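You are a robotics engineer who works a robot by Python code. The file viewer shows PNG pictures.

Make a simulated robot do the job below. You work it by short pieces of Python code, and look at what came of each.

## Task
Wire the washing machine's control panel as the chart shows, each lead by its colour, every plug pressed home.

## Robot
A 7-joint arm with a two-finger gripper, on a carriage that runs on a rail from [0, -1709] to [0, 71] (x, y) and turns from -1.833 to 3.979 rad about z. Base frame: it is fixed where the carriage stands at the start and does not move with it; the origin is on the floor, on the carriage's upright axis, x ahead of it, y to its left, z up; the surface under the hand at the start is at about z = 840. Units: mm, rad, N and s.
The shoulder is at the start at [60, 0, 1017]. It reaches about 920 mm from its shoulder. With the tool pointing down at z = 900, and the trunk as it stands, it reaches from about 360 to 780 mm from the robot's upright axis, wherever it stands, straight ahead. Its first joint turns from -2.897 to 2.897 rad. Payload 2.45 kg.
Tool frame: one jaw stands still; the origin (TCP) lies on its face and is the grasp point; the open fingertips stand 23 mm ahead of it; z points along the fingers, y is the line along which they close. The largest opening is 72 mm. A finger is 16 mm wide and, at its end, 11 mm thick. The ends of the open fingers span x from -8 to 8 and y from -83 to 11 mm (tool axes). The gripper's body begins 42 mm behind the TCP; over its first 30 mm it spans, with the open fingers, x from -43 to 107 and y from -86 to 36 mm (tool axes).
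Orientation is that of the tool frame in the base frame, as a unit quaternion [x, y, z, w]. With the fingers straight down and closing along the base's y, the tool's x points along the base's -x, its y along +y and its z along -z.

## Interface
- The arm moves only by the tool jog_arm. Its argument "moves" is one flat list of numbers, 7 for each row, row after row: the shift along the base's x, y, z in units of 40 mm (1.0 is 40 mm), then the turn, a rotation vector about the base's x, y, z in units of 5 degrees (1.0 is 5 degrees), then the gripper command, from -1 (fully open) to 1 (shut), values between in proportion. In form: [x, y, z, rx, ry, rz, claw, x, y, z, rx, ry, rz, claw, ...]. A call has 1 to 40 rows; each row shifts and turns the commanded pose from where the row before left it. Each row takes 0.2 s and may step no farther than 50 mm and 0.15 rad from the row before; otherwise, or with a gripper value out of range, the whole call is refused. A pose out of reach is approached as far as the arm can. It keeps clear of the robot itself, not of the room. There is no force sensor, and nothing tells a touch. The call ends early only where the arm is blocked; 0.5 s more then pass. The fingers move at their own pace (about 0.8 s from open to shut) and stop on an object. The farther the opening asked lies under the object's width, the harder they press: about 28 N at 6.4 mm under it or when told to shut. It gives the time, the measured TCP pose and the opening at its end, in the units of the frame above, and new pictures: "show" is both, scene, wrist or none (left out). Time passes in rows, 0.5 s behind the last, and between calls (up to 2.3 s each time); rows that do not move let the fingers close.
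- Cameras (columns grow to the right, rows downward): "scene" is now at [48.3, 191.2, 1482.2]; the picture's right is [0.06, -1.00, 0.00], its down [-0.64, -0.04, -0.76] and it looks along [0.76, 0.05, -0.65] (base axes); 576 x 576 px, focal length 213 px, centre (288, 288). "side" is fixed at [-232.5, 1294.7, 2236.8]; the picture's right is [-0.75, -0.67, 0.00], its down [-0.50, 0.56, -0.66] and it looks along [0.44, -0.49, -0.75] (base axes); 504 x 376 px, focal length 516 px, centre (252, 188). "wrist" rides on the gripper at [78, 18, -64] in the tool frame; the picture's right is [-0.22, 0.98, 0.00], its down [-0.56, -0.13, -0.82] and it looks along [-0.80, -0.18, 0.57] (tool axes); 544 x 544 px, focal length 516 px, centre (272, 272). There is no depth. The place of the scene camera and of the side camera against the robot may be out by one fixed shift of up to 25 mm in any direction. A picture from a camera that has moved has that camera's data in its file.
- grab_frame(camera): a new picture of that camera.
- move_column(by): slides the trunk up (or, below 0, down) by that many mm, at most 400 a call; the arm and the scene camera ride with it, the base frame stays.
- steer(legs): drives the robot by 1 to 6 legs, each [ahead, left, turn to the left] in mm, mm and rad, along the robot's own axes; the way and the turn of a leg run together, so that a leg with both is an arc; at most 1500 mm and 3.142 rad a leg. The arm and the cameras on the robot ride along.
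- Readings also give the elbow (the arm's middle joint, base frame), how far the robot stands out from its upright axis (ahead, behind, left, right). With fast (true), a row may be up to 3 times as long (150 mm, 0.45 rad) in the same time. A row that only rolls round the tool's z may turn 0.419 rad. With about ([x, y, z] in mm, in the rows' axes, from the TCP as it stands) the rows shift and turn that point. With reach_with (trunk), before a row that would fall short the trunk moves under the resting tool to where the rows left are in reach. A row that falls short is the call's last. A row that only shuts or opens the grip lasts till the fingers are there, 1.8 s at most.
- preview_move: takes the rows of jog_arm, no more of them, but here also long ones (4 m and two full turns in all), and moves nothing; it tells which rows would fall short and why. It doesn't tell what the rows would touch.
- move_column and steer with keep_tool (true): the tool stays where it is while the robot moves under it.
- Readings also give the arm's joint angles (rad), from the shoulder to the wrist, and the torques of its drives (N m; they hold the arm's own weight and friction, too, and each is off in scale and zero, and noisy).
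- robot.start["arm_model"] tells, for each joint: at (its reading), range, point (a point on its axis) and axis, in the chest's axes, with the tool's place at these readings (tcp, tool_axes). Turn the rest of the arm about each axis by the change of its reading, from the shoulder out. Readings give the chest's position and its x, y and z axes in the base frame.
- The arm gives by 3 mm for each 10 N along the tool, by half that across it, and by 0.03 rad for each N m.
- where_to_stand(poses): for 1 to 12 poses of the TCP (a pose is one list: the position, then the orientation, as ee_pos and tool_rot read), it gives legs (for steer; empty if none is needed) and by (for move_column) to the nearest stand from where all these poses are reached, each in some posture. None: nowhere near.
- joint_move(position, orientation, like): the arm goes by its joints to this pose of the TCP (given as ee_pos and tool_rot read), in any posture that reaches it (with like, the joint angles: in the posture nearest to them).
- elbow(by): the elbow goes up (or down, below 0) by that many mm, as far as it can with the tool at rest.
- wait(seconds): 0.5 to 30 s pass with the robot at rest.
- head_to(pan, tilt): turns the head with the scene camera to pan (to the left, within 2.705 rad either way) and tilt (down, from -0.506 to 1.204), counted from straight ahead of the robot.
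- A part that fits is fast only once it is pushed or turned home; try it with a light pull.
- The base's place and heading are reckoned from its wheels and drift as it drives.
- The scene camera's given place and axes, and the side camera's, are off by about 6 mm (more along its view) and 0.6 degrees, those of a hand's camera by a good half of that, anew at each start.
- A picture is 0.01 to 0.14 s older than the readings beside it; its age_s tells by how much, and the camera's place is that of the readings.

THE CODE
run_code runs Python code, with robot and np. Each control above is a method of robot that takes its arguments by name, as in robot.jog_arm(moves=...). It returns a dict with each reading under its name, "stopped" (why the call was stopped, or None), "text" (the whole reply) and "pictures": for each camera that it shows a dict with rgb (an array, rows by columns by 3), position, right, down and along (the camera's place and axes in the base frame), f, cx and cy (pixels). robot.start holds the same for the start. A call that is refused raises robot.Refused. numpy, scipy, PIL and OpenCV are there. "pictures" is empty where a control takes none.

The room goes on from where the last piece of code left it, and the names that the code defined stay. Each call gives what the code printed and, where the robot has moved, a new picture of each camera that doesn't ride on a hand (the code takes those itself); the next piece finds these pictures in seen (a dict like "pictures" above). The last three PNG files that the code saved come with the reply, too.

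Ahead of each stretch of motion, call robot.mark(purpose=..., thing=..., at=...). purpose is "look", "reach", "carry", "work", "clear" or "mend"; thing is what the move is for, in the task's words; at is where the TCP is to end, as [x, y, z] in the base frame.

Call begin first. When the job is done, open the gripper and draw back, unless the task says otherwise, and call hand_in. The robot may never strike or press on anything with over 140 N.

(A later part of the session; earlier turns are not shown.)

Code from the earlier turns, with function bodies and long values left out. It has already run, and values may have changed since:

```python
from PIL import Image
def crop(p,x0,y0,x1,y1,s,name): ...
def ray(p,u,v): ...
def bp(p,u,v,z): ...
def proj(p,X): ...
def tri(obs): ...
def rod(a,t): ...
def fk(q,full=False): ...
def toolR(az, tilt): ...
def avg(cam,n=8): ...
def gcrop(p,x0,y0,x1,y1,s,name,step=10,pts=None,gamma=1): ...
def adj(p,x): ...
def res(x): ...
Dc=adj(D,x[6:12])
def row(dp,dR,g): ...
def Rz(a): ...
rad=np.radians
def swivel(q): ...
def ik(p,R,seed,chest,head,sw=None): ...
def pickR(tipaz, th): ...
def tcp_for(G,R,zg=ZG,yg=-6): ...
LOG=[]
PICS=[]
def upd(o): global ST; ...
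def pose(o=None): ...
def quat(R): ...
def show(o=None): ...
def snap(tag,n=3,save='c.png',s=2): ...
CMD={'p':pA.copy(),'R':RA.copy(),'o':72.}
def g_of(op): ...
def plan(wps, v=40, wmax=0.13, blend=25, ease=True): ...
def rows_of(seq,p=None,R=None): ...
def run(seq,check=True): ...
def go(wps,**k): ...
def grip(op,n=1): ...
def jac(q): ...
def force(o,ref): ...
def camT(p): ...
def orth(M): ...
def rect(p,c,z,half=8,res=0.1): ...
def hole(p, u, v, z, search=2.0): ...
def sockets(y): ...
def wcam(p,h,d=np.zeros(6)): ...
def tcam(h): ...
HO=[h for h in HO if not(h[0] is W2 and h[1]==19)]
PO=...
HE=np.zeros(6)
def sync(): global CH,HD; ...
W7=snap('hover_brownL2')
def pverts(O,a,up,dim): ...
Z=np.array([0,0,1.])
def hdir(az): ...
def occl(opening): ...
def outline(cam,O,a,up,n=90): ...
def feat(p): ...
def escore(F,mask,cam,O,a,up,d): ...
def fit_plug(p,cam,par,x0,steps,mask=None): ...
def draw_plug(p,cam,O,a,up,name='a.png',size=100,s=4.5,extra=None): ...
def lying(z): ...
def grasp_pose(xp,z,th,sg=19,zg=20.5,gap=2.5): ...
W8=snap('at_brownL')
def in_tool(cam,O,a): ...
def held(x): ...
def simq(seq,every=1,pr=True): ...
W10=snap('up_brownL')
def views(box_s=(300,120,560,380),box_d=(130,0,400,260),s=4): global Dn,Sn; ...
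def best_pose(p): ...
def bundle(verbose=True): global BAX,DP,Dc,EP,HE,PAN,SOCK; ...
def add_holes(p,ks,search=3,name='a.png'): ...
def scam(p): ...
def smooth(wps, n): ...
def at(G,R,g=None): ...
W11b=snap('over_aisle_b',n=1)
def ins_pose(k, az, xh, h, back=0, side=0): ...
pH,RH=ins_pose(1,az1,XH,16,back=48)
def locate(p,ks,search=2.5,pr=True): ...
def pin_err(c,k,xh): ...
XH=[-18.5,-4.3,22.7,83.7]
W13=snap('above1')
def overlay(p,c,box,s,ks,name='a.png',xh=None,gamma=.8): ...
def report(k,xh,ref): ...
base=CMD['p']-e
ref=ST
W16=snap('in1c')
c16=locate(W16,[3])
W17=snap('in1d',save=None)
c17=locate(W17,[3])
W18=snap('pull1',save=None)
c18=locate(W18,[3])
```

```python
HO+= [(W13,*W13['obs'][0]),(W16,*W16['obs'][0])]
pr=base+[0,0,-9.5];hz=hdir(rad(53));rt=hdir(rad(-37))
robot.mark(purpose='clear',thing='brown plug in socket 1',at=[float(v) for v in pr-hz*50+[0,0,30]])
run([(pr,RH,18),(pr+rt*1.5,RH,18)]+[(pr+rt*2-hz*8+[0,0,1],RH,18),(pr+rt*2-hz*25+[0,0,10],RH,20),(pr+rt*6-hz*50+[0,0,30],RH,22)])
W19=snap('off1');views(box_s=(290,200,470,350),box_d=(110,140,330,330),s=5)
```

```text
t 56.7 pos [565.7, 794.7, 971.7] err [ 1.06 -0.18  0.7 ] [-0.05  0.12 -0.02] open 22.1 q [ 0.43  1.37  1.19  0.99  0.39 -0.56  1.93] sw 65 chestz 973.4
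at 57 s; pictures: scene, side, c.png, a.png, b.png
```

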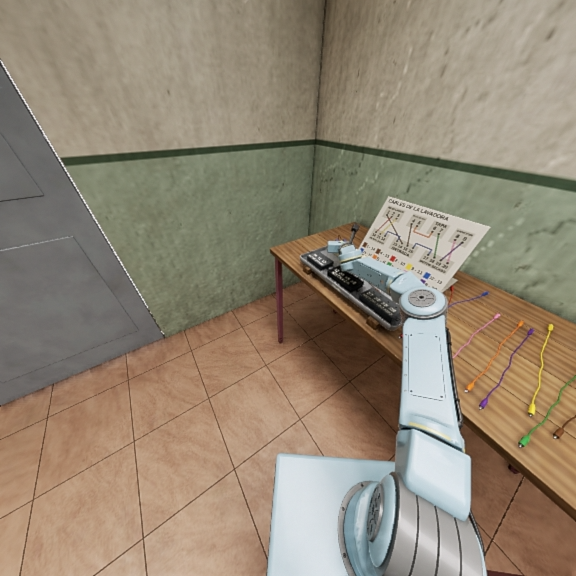

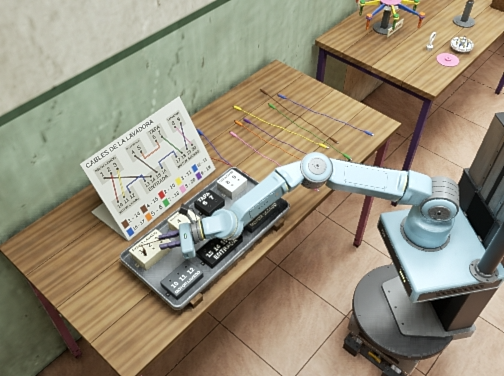

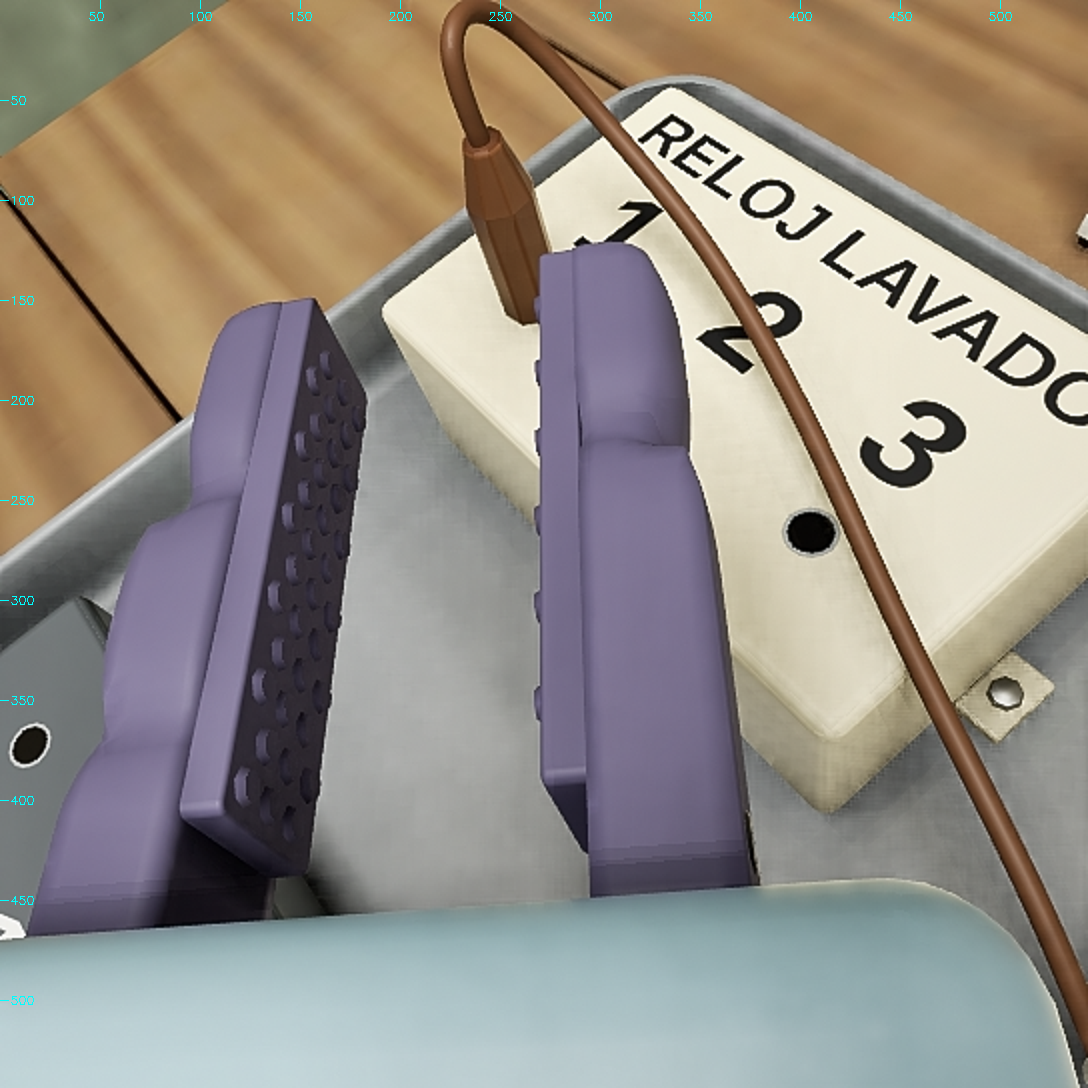

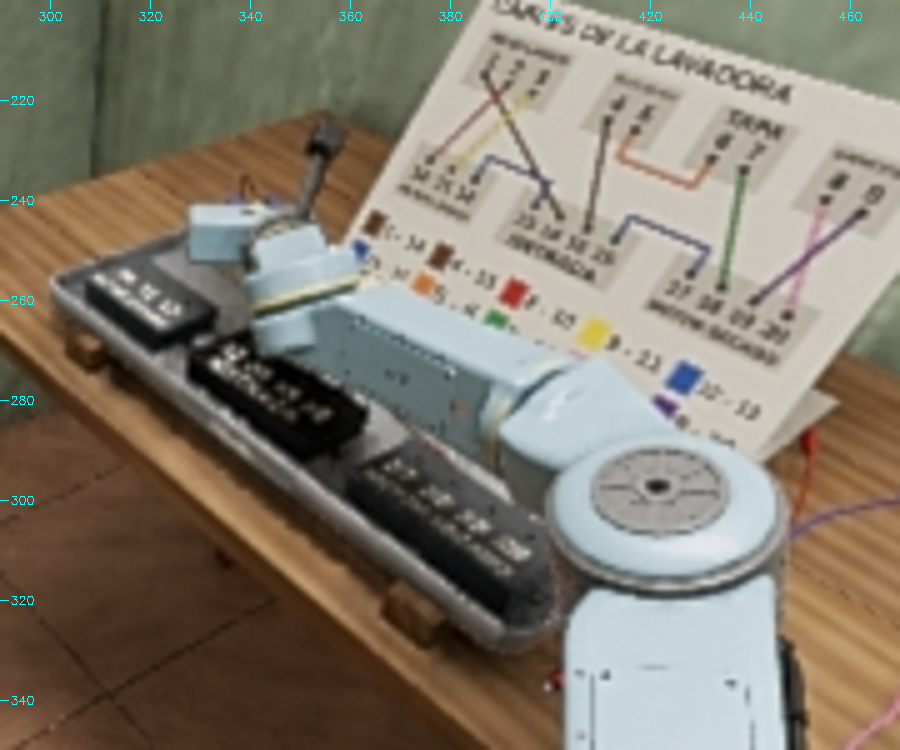

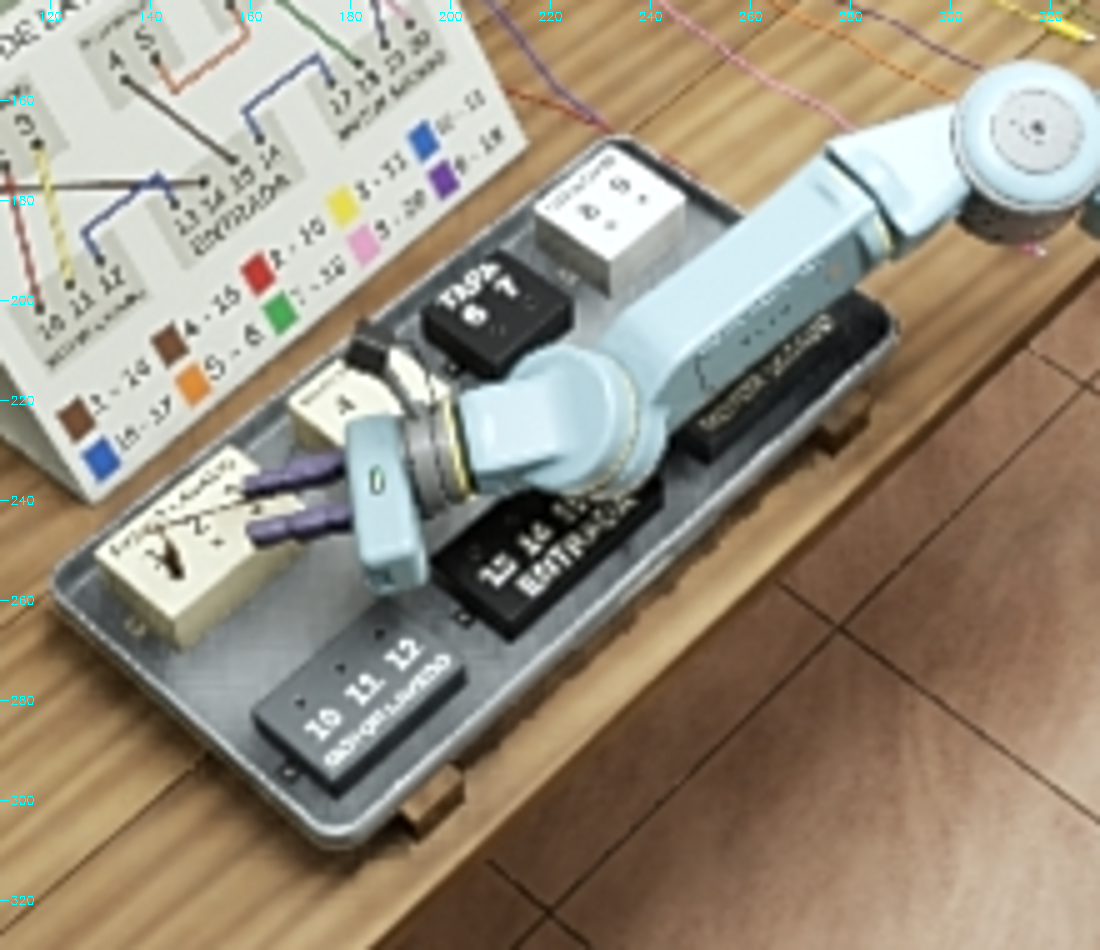

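```python
Xf=bp(scam(Sn),386,289,880);print(Xf)
def hover_pose(G,tipaz,th,h=66,side=-12,back=-8):
    R=pickR(rad(tipaz),rad(th));return np.array(G,float)-R@np.array([back,side,h]),R
ph,Rh=hover_pose([538,528,880],-93,76,h=72)
seq=plan([(CMD['p']+[-15,-25,45],toolR(rad(55),rad(72)),24),([535,650,1030],toolR(rad(72),rad(25)),24),(ph,Rh,24)],v=42,wmax=.14)
simq(seq,3)
robot.mark(purpose='reach',thing='brown lead, second plug',at=[float(v) for v in ph])
run(seq)
W20=snap('hover_b2');views(box_s=(290,200,470,350),box_d=(110,140,330,330),s=5)
```

```text
[566.43 542.39 880.  ]
0 [559.65 786.56 985.97] [ 0.45  1.32  1.21  1.03  0.6  -0.56  1.75] 0.0 0.2 
3 [ 544.97  731.64 1020.47] [ 0.55  1.18  1.29  1.09  1.71 -0.72  0.8 ] 0.0 0.32 
6 [ 537.95  674.19 1027.18] [ 0.56  1.12  1.3   0.95  2.36 -1.21  0.41] 0.0 0.19 
9 [ 540.41  617.67 1002.78] [ 0.49  1.15  1.26  0.74  2.65 -1.77  0.34] 0.0 0.17 
12 [549.75 561.83 955.76] [ 0.43  1.24  1.21  0.59  2.79 -2.28  0.37] 0.0 0.17 
13 [551.3  552.52 947.93] [ 0.42  1.26  1.2   0.58  2.81 -2.36  0.38] 0.0 0.08 
t 60.4 pos [553.0, 551.3, 947.1] err [ 1.7  -1.22 -0.83] [0.28 0.24 0.36] open 23.9 q [ 0.43  1.27  1.24  0.58  2.79 -2.37  0.39] sw 67 chestz 975.2
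at 60 s; pictures: scene, side, c.png, a.png, b.png
```

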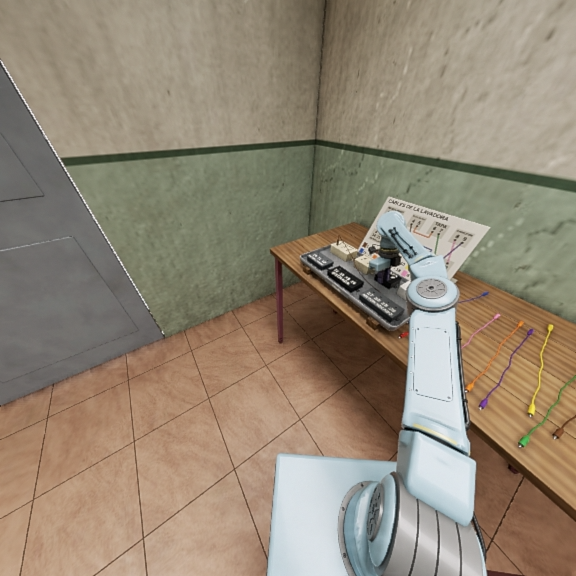

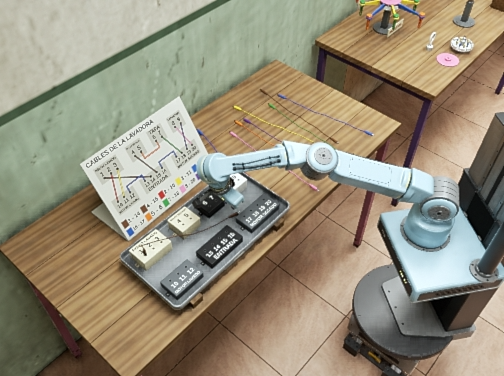

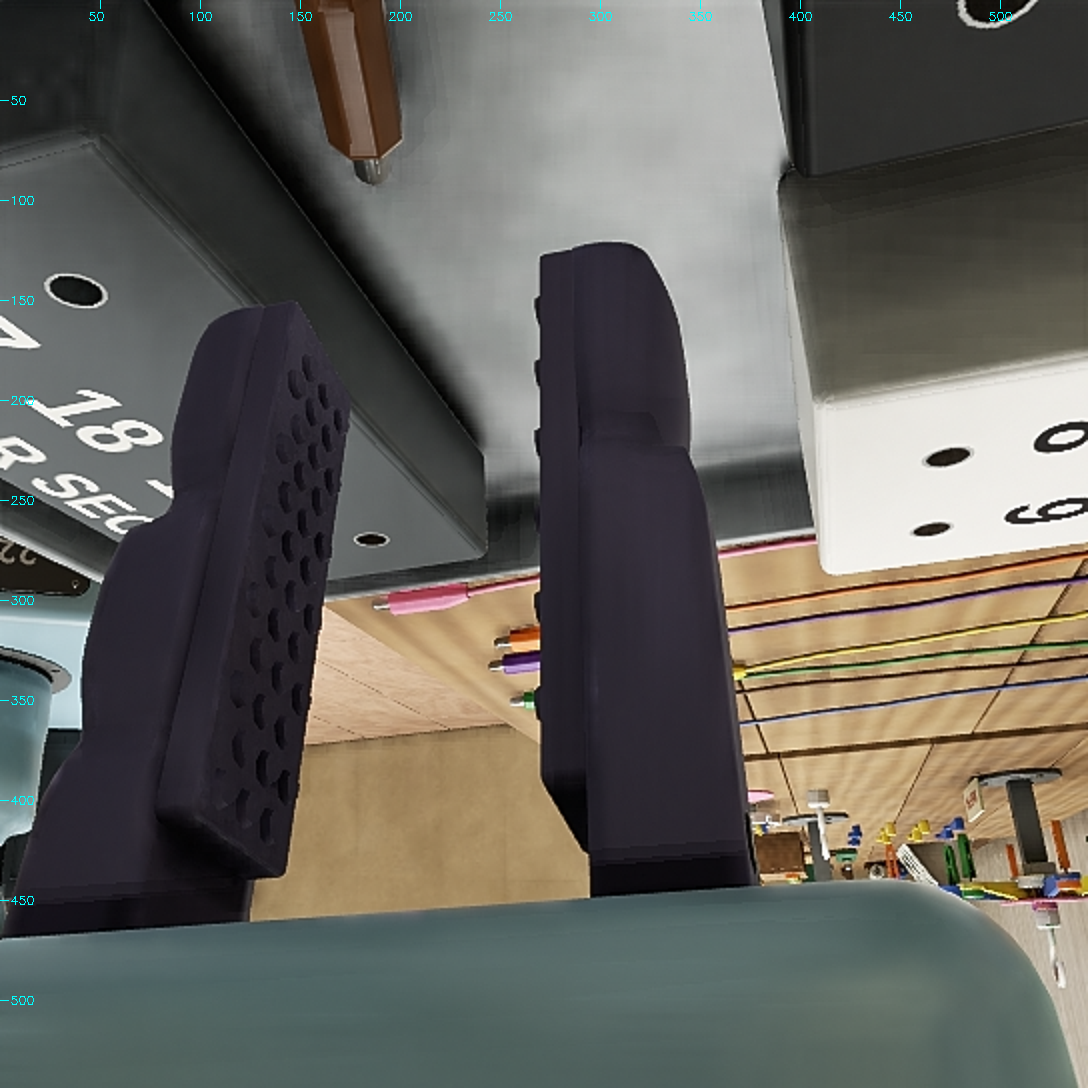

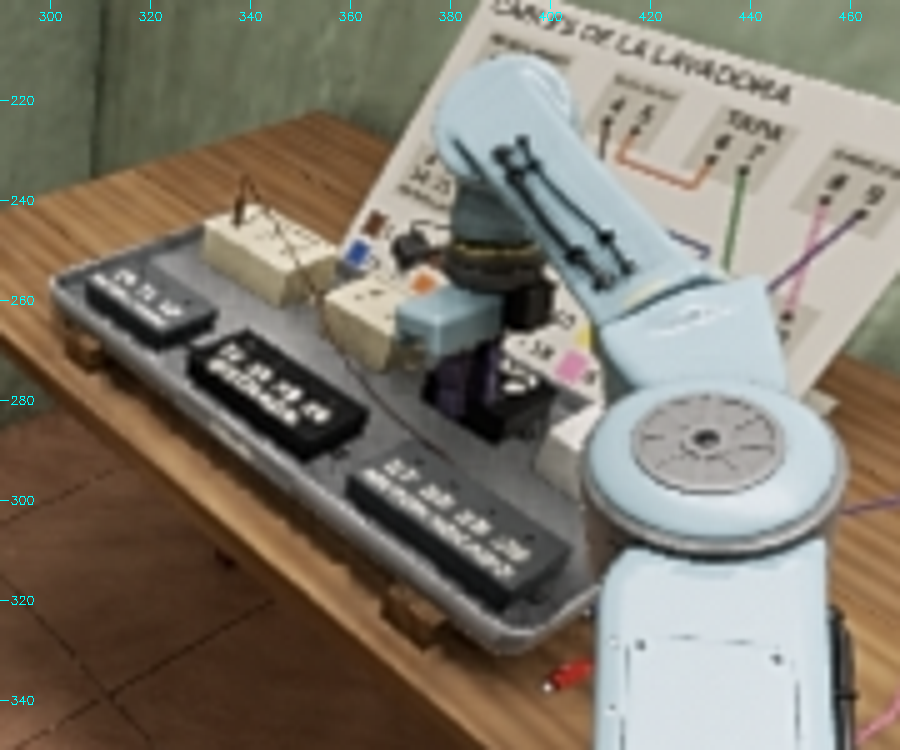

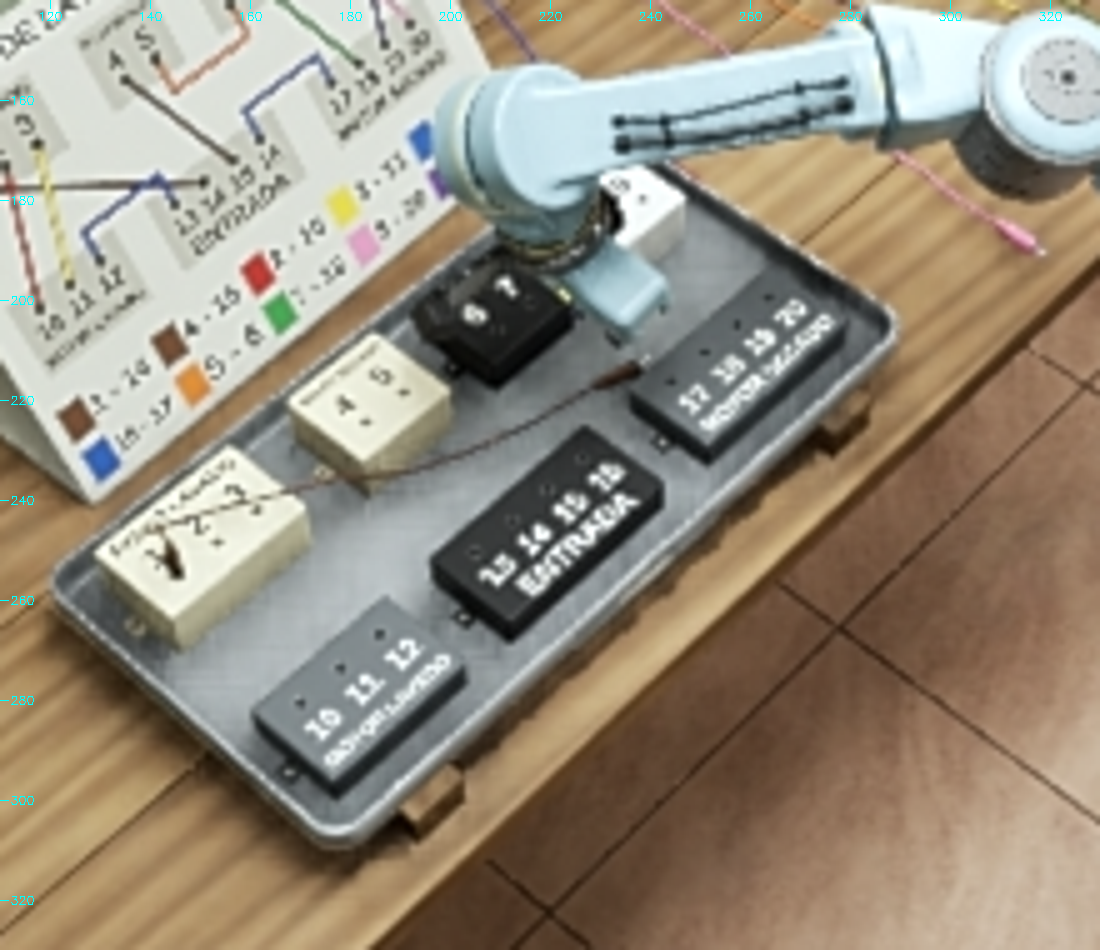

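```python
add_holes(W19,[3,10],3,None);add_holes(W20,[18,20,8,9],4);bundle();TC=tcam(HE)
c20=wcam(W20,HE,DP[id(W20)])
def vert_bottom(c,top_uv,ztop,bot_uv):
    T=bp(c,*top_uv,ztop);zs=np.arange(860,890,.1);d=[np.linalg.norm(proj(c,[T[0],T[1],z])-bot_uv) for z in zs];return T,zs[np.argmin(d)],min(d)
print(vert_bottom(c20,(487/2,556/2),SOCK[20][2],(484/2,453/2)),vert_bottom(c20,(818/2,403/2),SOCK[8][2],(780/2,178/2)))
print('17-20 back top edge',bp(c20,92/2,134/2,SOCK[20][2]),bp(c20,400/2,445/2,SOCK[20][2]))
for z in (876,878,880,882):
    O=bp(c20,182,67,z);xp,sc_=fit_plug(W20,c20,lying(z),[O[0],O[1],-100],[1,1,3]);print(z,xp,sc_)
xp,sc_=fit_plug(W20,c20,lying(879),[*bp(c20,182,67,879)[:2],-100],[1,1,3]);draw_plug(W20,c20,*lying(879)(xp),'b.png')
print(bp(Dc,110+597/5,140+386/5,879),bp(Dc,110+648/5,140+359/5,879))
```

```text
3 [405.48 266.1 ] off [1.27 0.27] 7526
10 [ 15.   372.66] off [1.04 0.38] 9902
18 [100.86 202.02] off [1.21 2.48] 52
20 [185.75 269.94] off [2.57 2.88] 1398
8 [474.01 228.74] off [1.77 3.01] 4889
9 [465.89 264.73] off [1.81 3.34] 3571
cost 41.6 280 cam [ 72.83  15.51 -58.25] +- [0.33 0.33 0.39] [-0.24 -0.09  0.18] epoch [ 0.92 -0.25] 0.0927759534187276
panel 0.01 [599.21 486.14  32.02 918.53 906.22 902.58 859.1  703.07 587.96 477.85 864.05 719.84 539.77] +- [0.37 0.34 0.04 0.36 0.46 0.34 0.39 0.4  0.36 0.34 0.42 0.37 0.33]
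(array([507.01, 425.  , 902.58]), np.float64(876.4000000000037), np.float64(0.27268382137058245)) (array([579.9 , 503.3 , 918.53]), np.float64(879.7000000000045), np.float64(0.11362700802605509))
17-20 back top edge [507.07 562.5  902.58] [509.79 483.15 902.58]
876 [ 522.98  528.01 -105.88] 5.618347489503797
878 [ 523.95  530.04 -105.89] 5.575794671273061
880 [ 524.85  532.11 -106.48] 5.3598249291122855
882 [ 525.84  534.32 -106.66] 5.004738246851635
[532.9  562.72 879.  ] [523.42 523.36 879.  ]
at 60 s; pictures: a.png, b.png
```

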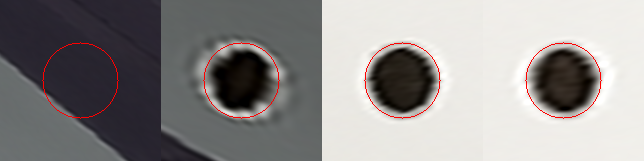

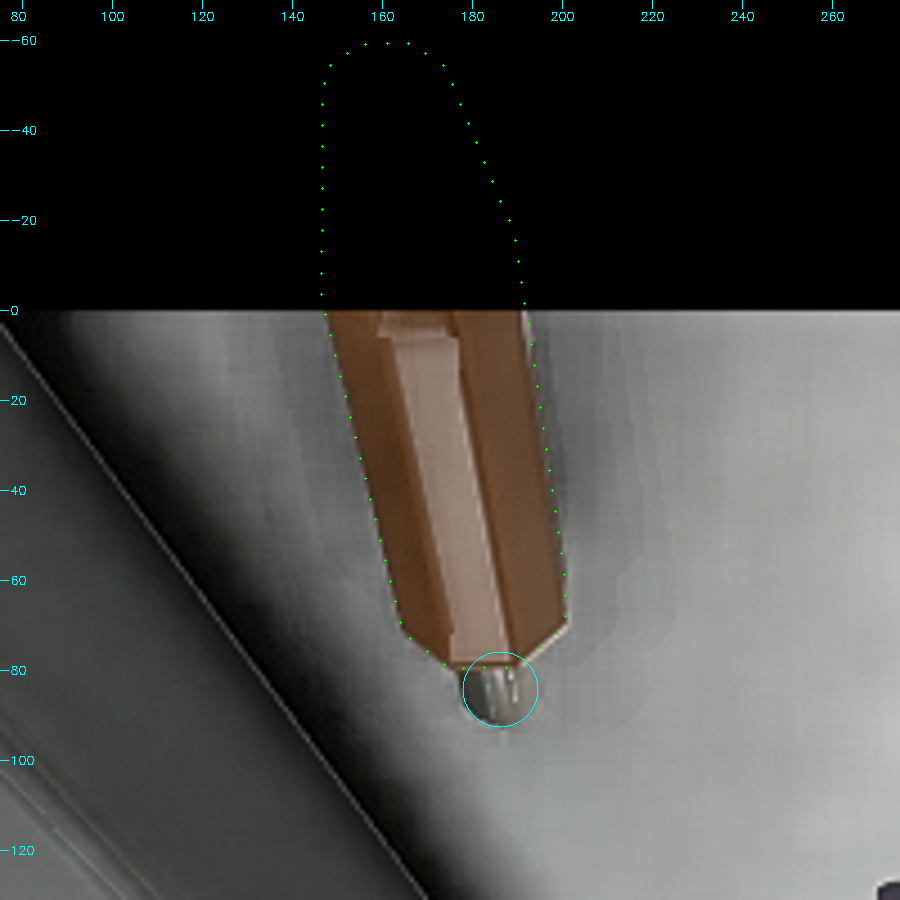

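```python
HO=[h for h in HO if not(h[0] is W20 and h[1]==18)]
add_holes(W20,[17],3);bundle();TC=tcam(HE)
for p,k,uv in HO:
    r=proj(wcam(p,HE,DP[id(p)]),SOCK[k])-uv
    if np.abs(r).max()>.5: print(p['tag'],k,r)
for p in PICS:
    if id(p) in DP: print(p['tag'],DP[id(p)][:3],np.degrees(DP[id(p)][3:]))
c20=wcam(W20,HE,DP[id(W20)])
print(vert_bottom(c20,(487/2,556/2),SOCK[20][2],(484/2,453/2)))
print('17-20 back top edge',bp(c20,92/2,134/2,SOCK[20][2]),bp(c20,400/2,445/2,SOCK[20][2]))
def fitz(p,c,zs,u,v,az):
    for z in zs:
        O=bp(c,u,v,z);xp,sc_=fit_plug(p,c,lying(z),[O[0],O[1],az],[.7,.7,2]);print(z,xp,round(sc_,2))
fitz(W20,c20,(874,875,876,877,878,879,880),182,67,-106)
c7=wcam(W7,HE);c8=wcam(W8,HE);fitz(W7,c7,(842,843,844,845,846),241,122,171);fitz(W8,c8,(842,843,844,845,846),259,220,171)
print(fit_plug(W10,TC,held,XH,[1,.5,1,2]),fit_plug(W11b,TC,held,XH,[1,.5,1,2]))
print([ (k,np.round(tri([(wcam(p,HE,DP[id(p)]),*uv) for p,kk,uv in PO if kk==k])[0],1)) for k in('redtip','s9','s7')])
```

```text
17 [ 38.23 145.69] off [ 1.12 -0.25] 9578
cost 29.6 280 cam [ 73.15  15.48 -58.9 ] +- [0.31 0.33 0.38] [-0.23 -0.05  0.1 ] epoch [ 0.87 -0.44] 0.04888546587902724
panel 0.04 [599.23 486.12  32.01 918.75 906.47 902.81 858.59 702.57 587.4  477.26 863.48 719.25 539.18] +- [0.38 0.35 0.04 0.35 0.45 0.34 0.38 0.39 0.35 0.32 0.41 0.36 0.31]
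turned [0.17 0.28 0.17] [ 0.02 -0.03 -0.  ]
A [ 0.16  0.41 -0.32] [-0.   -0.01  0.01]
rim [ 0.16 -0.33 -0.67] [-0.01 -0.01  0.  ]
rim2 [0.07 0.23 0.06] [ 0.    0.   -0.01]
up_brownL [ 0.01 -0.37 -0.04] [-0.06 -0.   -0.03]
over_aisle [0.46 0.01 0.54] [ 0.06 -0.09 -0.02]
hover1 [ 0.03 -0.17  0.15] [ 0.   -0.    0.02]
above1 [0.03 0.14 0.01] [ 0. -0.  0.]
in1c [-0.36  0.1  -0.09] [ 0.    0.   -0.01]
off1 [-0.31 -0.28 -0.23] [-0.01  0.01  0.  ]
hover_b2 [-0.46 -0.02  0.39] [-0.03  0.01 -0.03]
(array([506.56, 424.28, 902.81]), np.float64(876.5000000000038), np.float64(0.22952425110493194))
17-20 back top edge [506.17 562.52 902.81] [509.17 482.68 902.81]
874 [ 521.36  525.76 -105.54] 5.31
875 [ 521.82  526.77 -105.62] 5.47
876 [ 522.3   527.83 -105.64] 5.59
877 [ 522.76  528.83 -105.72] 5.62
878 [ 523.25  529.85 -105.67] 5.63
879 [ 523.72  530.86 -105.74] 5.56
880 [ 524.18  531.87 -106.03] 5.47
842 [491.65 307.   171.27] 3.97
843 [492.37 306.56 171.29] 4.19
844 [493.16 306.14 171.21] 4.17
845 [494.14 305.73 170.7 ] 4.0
846 [495.09 305.31 170.25] 3.77
842 [488.37 308.45 169.16] 3.79
843 [490.37 307.62 170.16] 3.8
844 [491.47 307.01 170.52] 4.44
845 [492.89 306.26 171.27] 4.66
846 [493.47 305.63 171.63] 4.56
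(array([-19.85,  -5.  ,  24.01,  84.39]), np.float64(5.751431776140044)) (array([-20.7 ,  -5.35,  24.96,  84.94]), np.float64(5.295694641671297))
[('redtip', array([435.8, 374. , 843.8])), ('s9', array([616.3, 417.6, 875.8])), ('s7', array([615.9, 528. , 875.5]))]
at 60 s; pictures: a.png
```

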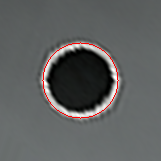

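```python
ZF=872.8;ZT=839.2
def wire_pose(P,tipaz,th,zs,y=-5,clear=1.0):
    R=pickR(rad(tipaz),rad(th));low=R@np.array([8,0,23]);mid=R@np.array([0,y,21])
    return np.array([P[0]-mid[0],P[1]-mid[1],zs+clear-low[2]]),R
Pw=np.array([523,529.3,0])-47*hdir(rad(-105.7))
pw,Rw=wire_pose(Pw,-100,80,ZF,y=-6)
robot.mark(purpose='reach',thing='brown lead, wire behind the second plug',at=[float(v) for v in pw])
go([(pw+[0,0,32],Rw,14,25),(pw,Rw,14,12)])
W21=snap('at_wire')
```

```text
t 61.7 pos [542.5, 576.7, 899.2] err [ 0.24 -0.4   1.36] [-0.19 -0.14 -0.17] open 13.6 q [ 0.44  1.34  1.3   0.64  2.64 -2.2   0.48] sw 71 chestz 975.1
at 62 s; pictures: scene, side, c.png
```

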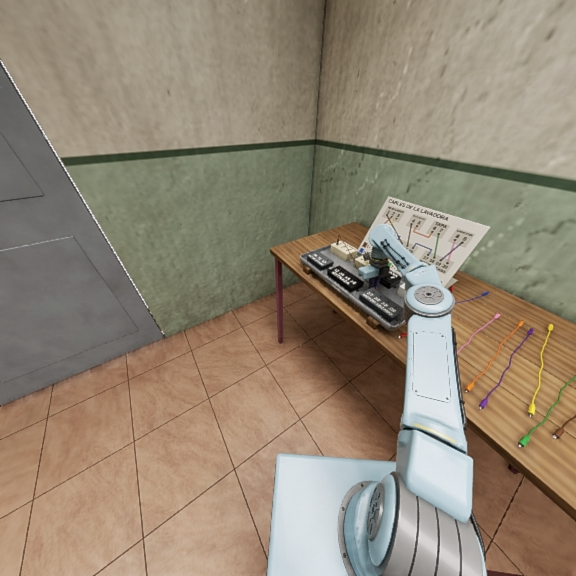

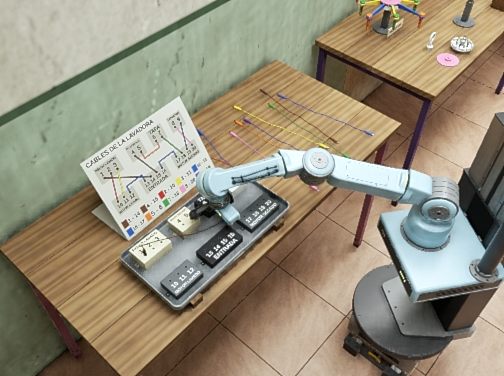

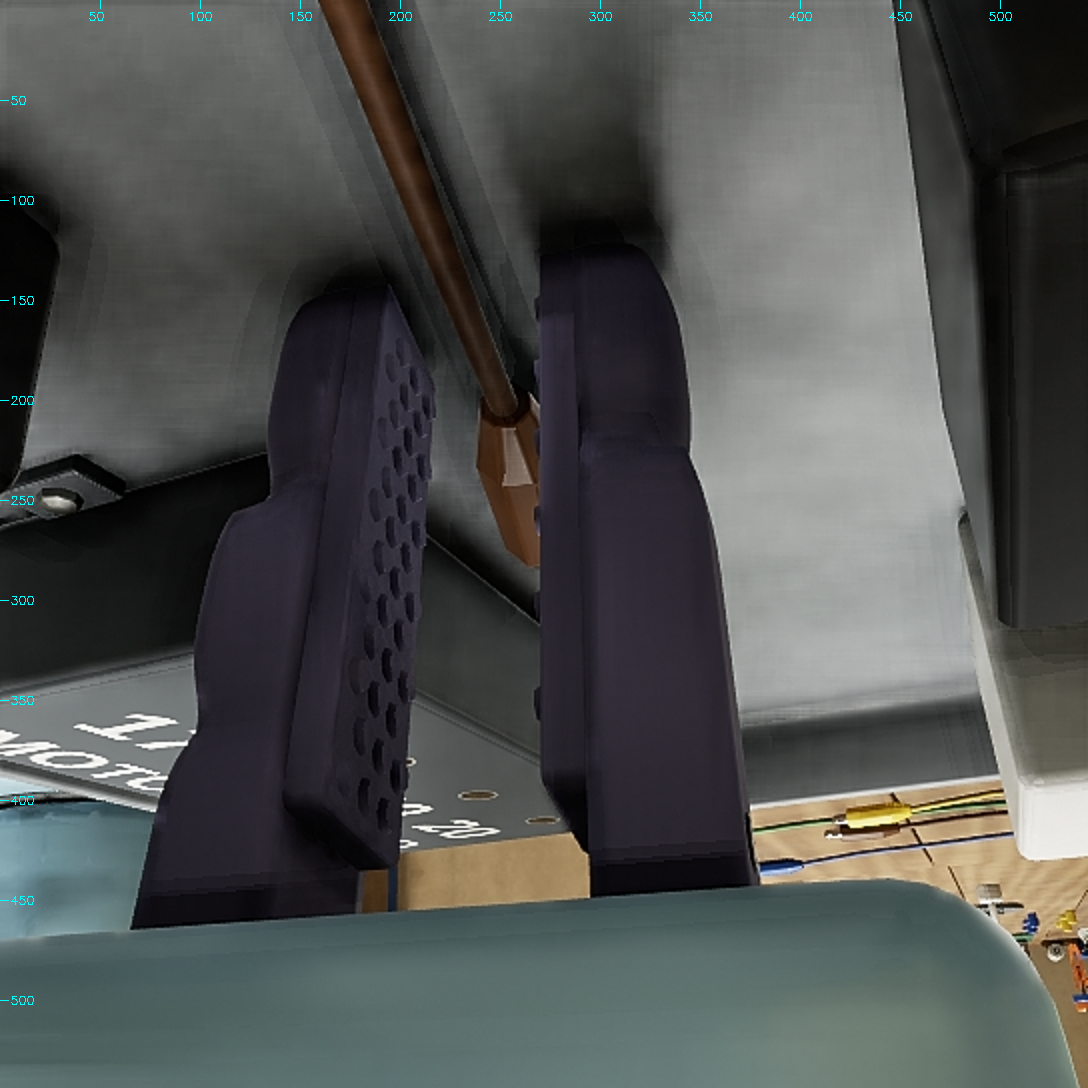

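```python
pw2,Rw2=wire_pose([537.5,Pw[1]+25,0],-94,85,ZF,y=-1.5,clear=1.0)
pw1=pw+Rw@np.array([0,-2,0])+[0,0,-.5]
robot.mark(purpose='work',thing='brown lead, draw the second plug clear of the block',at=[float(v) for v in pw2])
run([(pw1,Rw,0)]*2,check=False)
go([(pw2,Rw2,0,10)])
run([(pw2,Rw2,18),(pw2+Rw2@np.array([0,6,0]),Rw2,18)],check=False)
W22=snap('dragged')
```

```text
t 62.3 pos [539.4, 578.7, 899.2] err [-0.89  1.26  1.86] [-0.19 -0.13 -0.01] open 1.6 q [ 0.44  1.34  1.3   0.65  2.65 -2.2   0.49] sw 71 chestz 975.0 
t 63.7 pos [538.8, 600.6, 897.5] err [-0.32 -0.67  0.09] [ 0.05 -0.09  0.11] open 1.6 q [ 0.42  1.36  1.35  0.63  2.55 -2.09  0.33] sw 75 chestz 975.1 
t 64.9 pos [542.7, 601.3, 898.4] err [-2.41  0.45  0.99] [-0.1   0.24  0.1 ] open 17.8 q [ 0.4   1.37  1.35  0.57  2.56 -2.12  0.3 ] sw 75 chestz 975.0
at 65 s; pictures: scene, side, c.png
```

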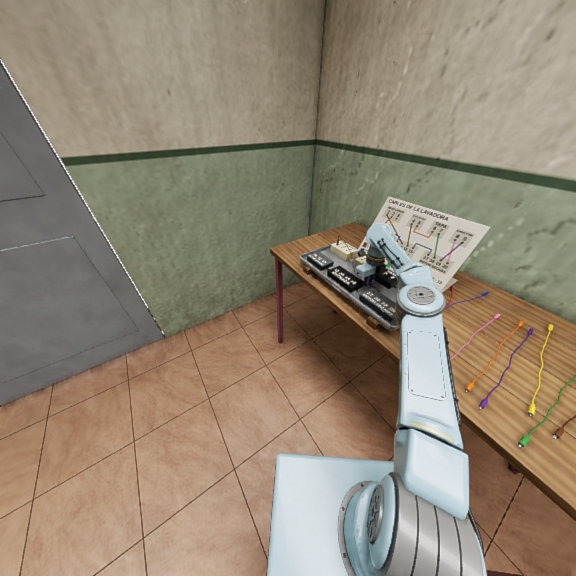

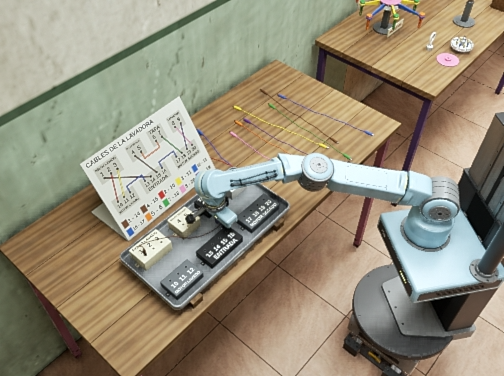

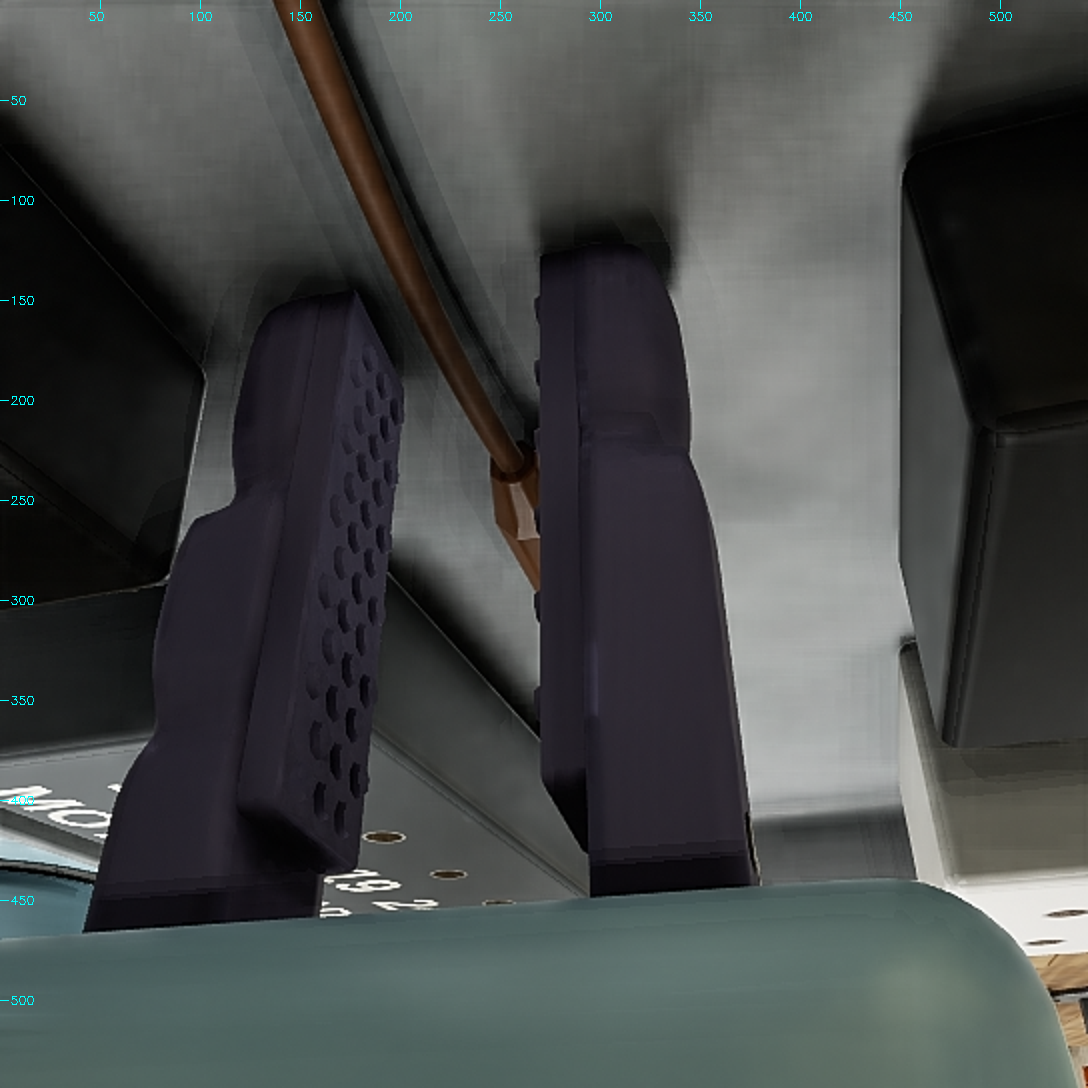

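```python
c22=wcam(W22,HE);ZA=ZF+5
B=bp(c22,257,232,ZA);print(B)
best=[]
for az in(-88,-94,-100):
    O=B+34*hdir(rad(az));xp,sc_=fit_plug(W22,c22,lying(ZA),[O[0],O[1],az],[.7,.7,2]);print(xp,sc_);best.append((sc_,list(xp)))
xp=np.array(max(best)[1]);draw_plug(W22,c22,*lying(ZA)(xp),'b.png',size=60,s=7);None
```

```text
[532.25 577.09 877.8 ]
[530.66 543.67 -92.81] 5.2856215608951915
[530.66 543.67 -92.8 ] 5.2855394477927895
[530.66 543.67 -92.81] 5.285631769635012
at 65 s; pictures: b.png
```

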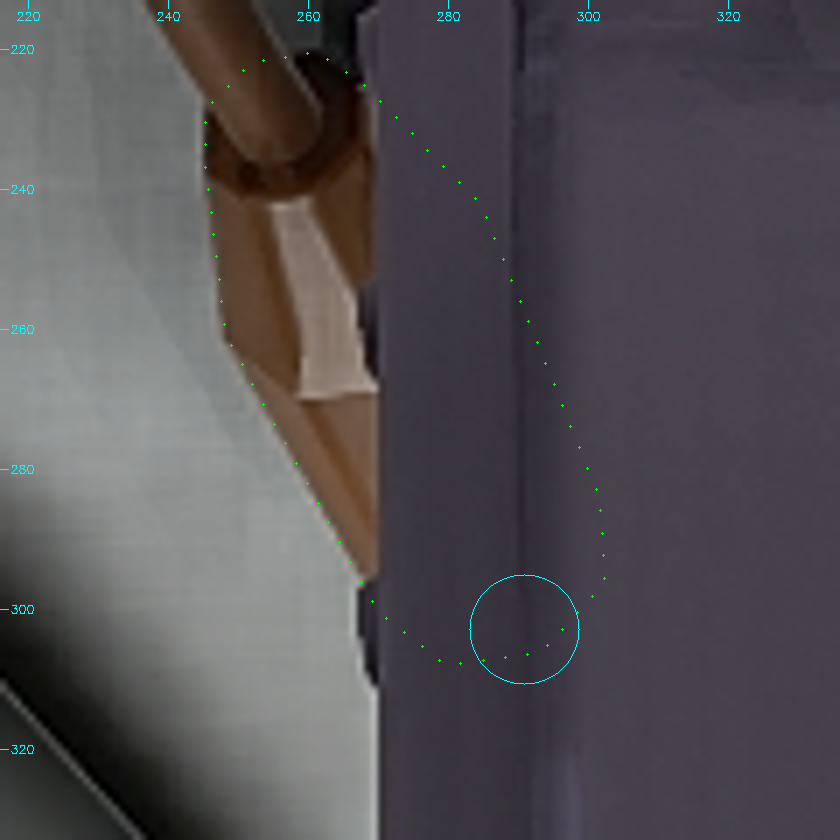

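```python
def zg_for(th,clear=1.0): return 23-(5-clear-8*np.cos(rad(th)))/np.sin(rad(th))
TH=74;pg,Rg=grasp_pose(xp,ZA,rad(TH),sg=18,zg=zg_for(TH),gap=2.8);print(pg,zg_for(TH))
robot.mark(purpose='reach',thing='brown lead, second plug',at=[float(v) for v in pg])
go([(pg+[0.5,16,1.5],Rg,14.6,12),(pg,Rg,14.6,8)])
W23=snap('at_b2');c23=wcam(W23,HE)
xb,sb=fit_plug(W23,c23,lying(ZA),xp,[.7,.7,2]);O,a,_=lying(ZA)(xb);print(xb,sb,in_tool(c23,O,a));draw_plug(W23,c23,O,a,Z,'b.png');None
```

```text
[539.12 567.11 898.11] 21.132765342624054
t 66.7 pos [539.6, 566.1, 899.8] err [ 0.48 -1.01  1.69] [0.31 0.02 0.11] open 14.2 q [ 0.42  1.35  1.28  0.63  2.68 -2.33  0.43] sw 71 chestz 975.0 
[531.35 542.26 -91.41] 4.251626650811122 (array([-17.68,  -7.44,  27.52]), array([-0.96,  0.02,  0.27]))
at 67 s; pictures: scene, side, c.png, b.png
```

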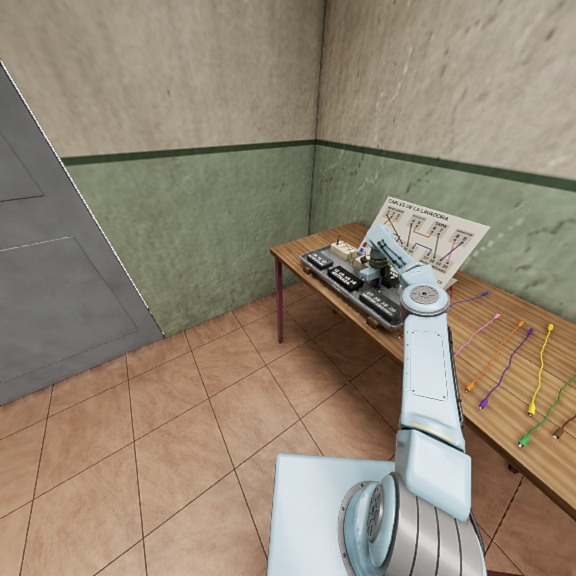

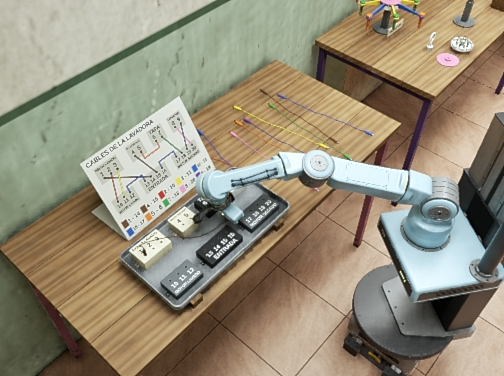

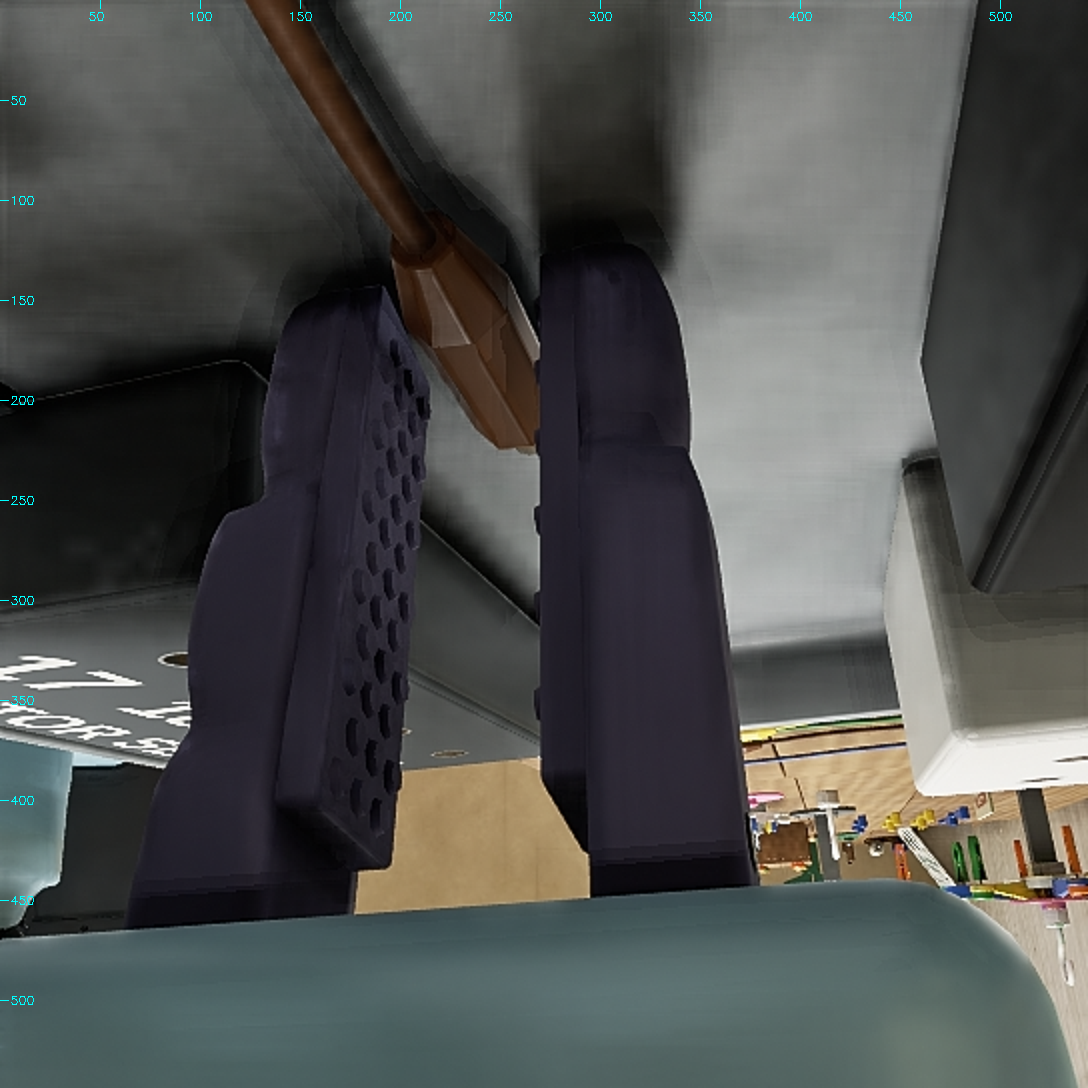

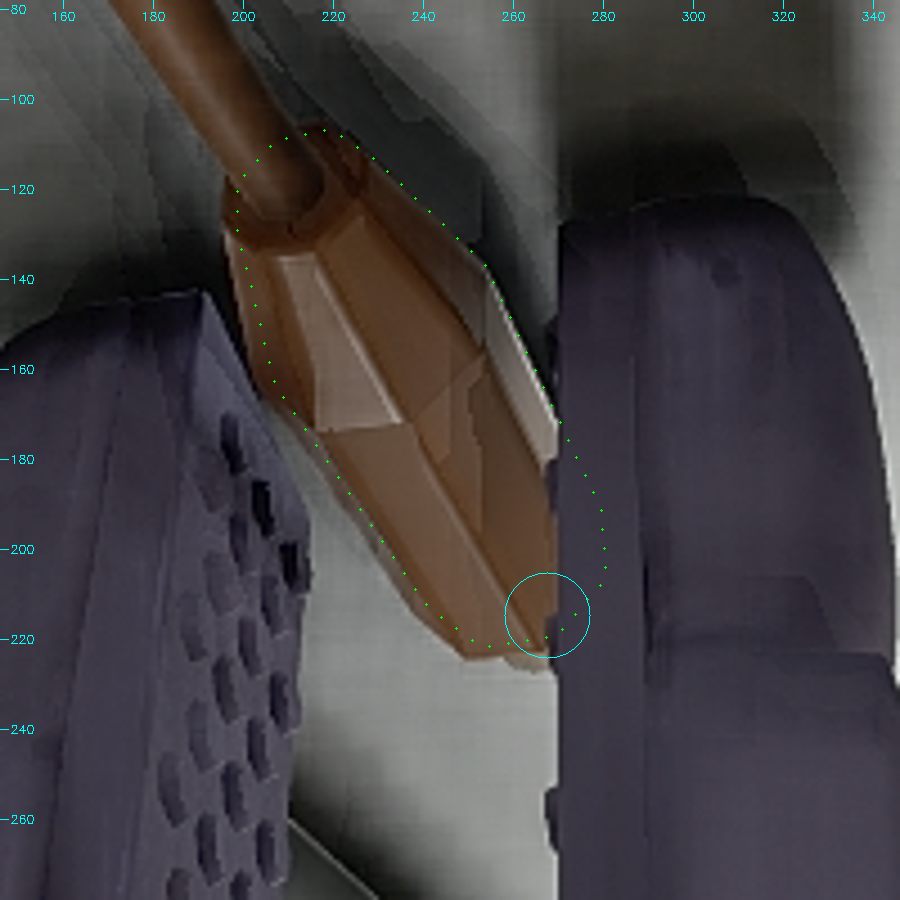

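```python
def lying4(x): return np.array([x[0],x[1],x[3]]),hdir(rad(x[2])),Z
def fit_scan(p,c,xp,z0,dzs=(-2,-1,0,1,2,3,4),pr=True):
    M=np.array([xp[0],xp[1],z0])-15*hdir(rad(xp[2]));d=M-c['position'];out=[]
    for dz in dzs:
        sh=d*dz/d[2];x,s=fit_plug(p,c,lying(z0+dz),[xp[0]+sh[0],xp[1]+sh[1],xp[2]],[.5,.5,1.5]);out.append((s,z0+dz,x))
        if pr: print(z0+dz,x,round(s,2))
    s,z,x=max(out,key=lambda t:t[0]);return x,z,s
xb,zb,sb=fit_scan(W23,c23,xb,ZA,(0,1,2,3,4,5));O,a,_=lying(zb)(xb);print(in_tool(c23,O,a),c23['bt'],ST['joint torques']);draw_plug(W23,c23,O,a,Z,'b.png',size=80,s=6)
print([(l['t'],l['joint torques']) for l in LOG[-6:]])
```

```text
877.8 [531.65 542.78 -90.47] 4.59
878.8 [531.87 543.31 -91.16] 4.33
879.8 [532.1  545.15 -91.37] 4.49
880.8 [532.34 546.47 -91.71] 4.97
881.8 [532.85 547.61 -91.46] 5.0
882.8 [533.43 548.86 -91.04] 4.52
(array([-13.55,  -6.19,  22.21]), array([-0.96,  0.02,  0.27])) [539.94 566.35 899.51] [0.72, -30.47, 4.39, -2.09, 0.09, -0.55, 0.02]
[(60.4, [-0.15, -32.28, 4.65, -2.99, 0.09, -0.17, -0.05]), (61.7, [-0.57, -30.19, 4.95, -1.95, 0.08, 0.12, -0.03]), (62.3, [0.51, -30.71, 5.13, -3.01, -0.23, -0.2, -0.06]), (63.7, [-0.98, -29.49, 5.34, -1.83, 0.13, 0.39, -0.01]), (64.9, [1.81, -30.13, 3.97, -2.92, -0.49, 0.15, -0.04]), (66.7, [0.72, -30.47, 4.39, -2.09, 0.09, -0.55, 0.02])]
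at 67 s; pictures: b.png
```

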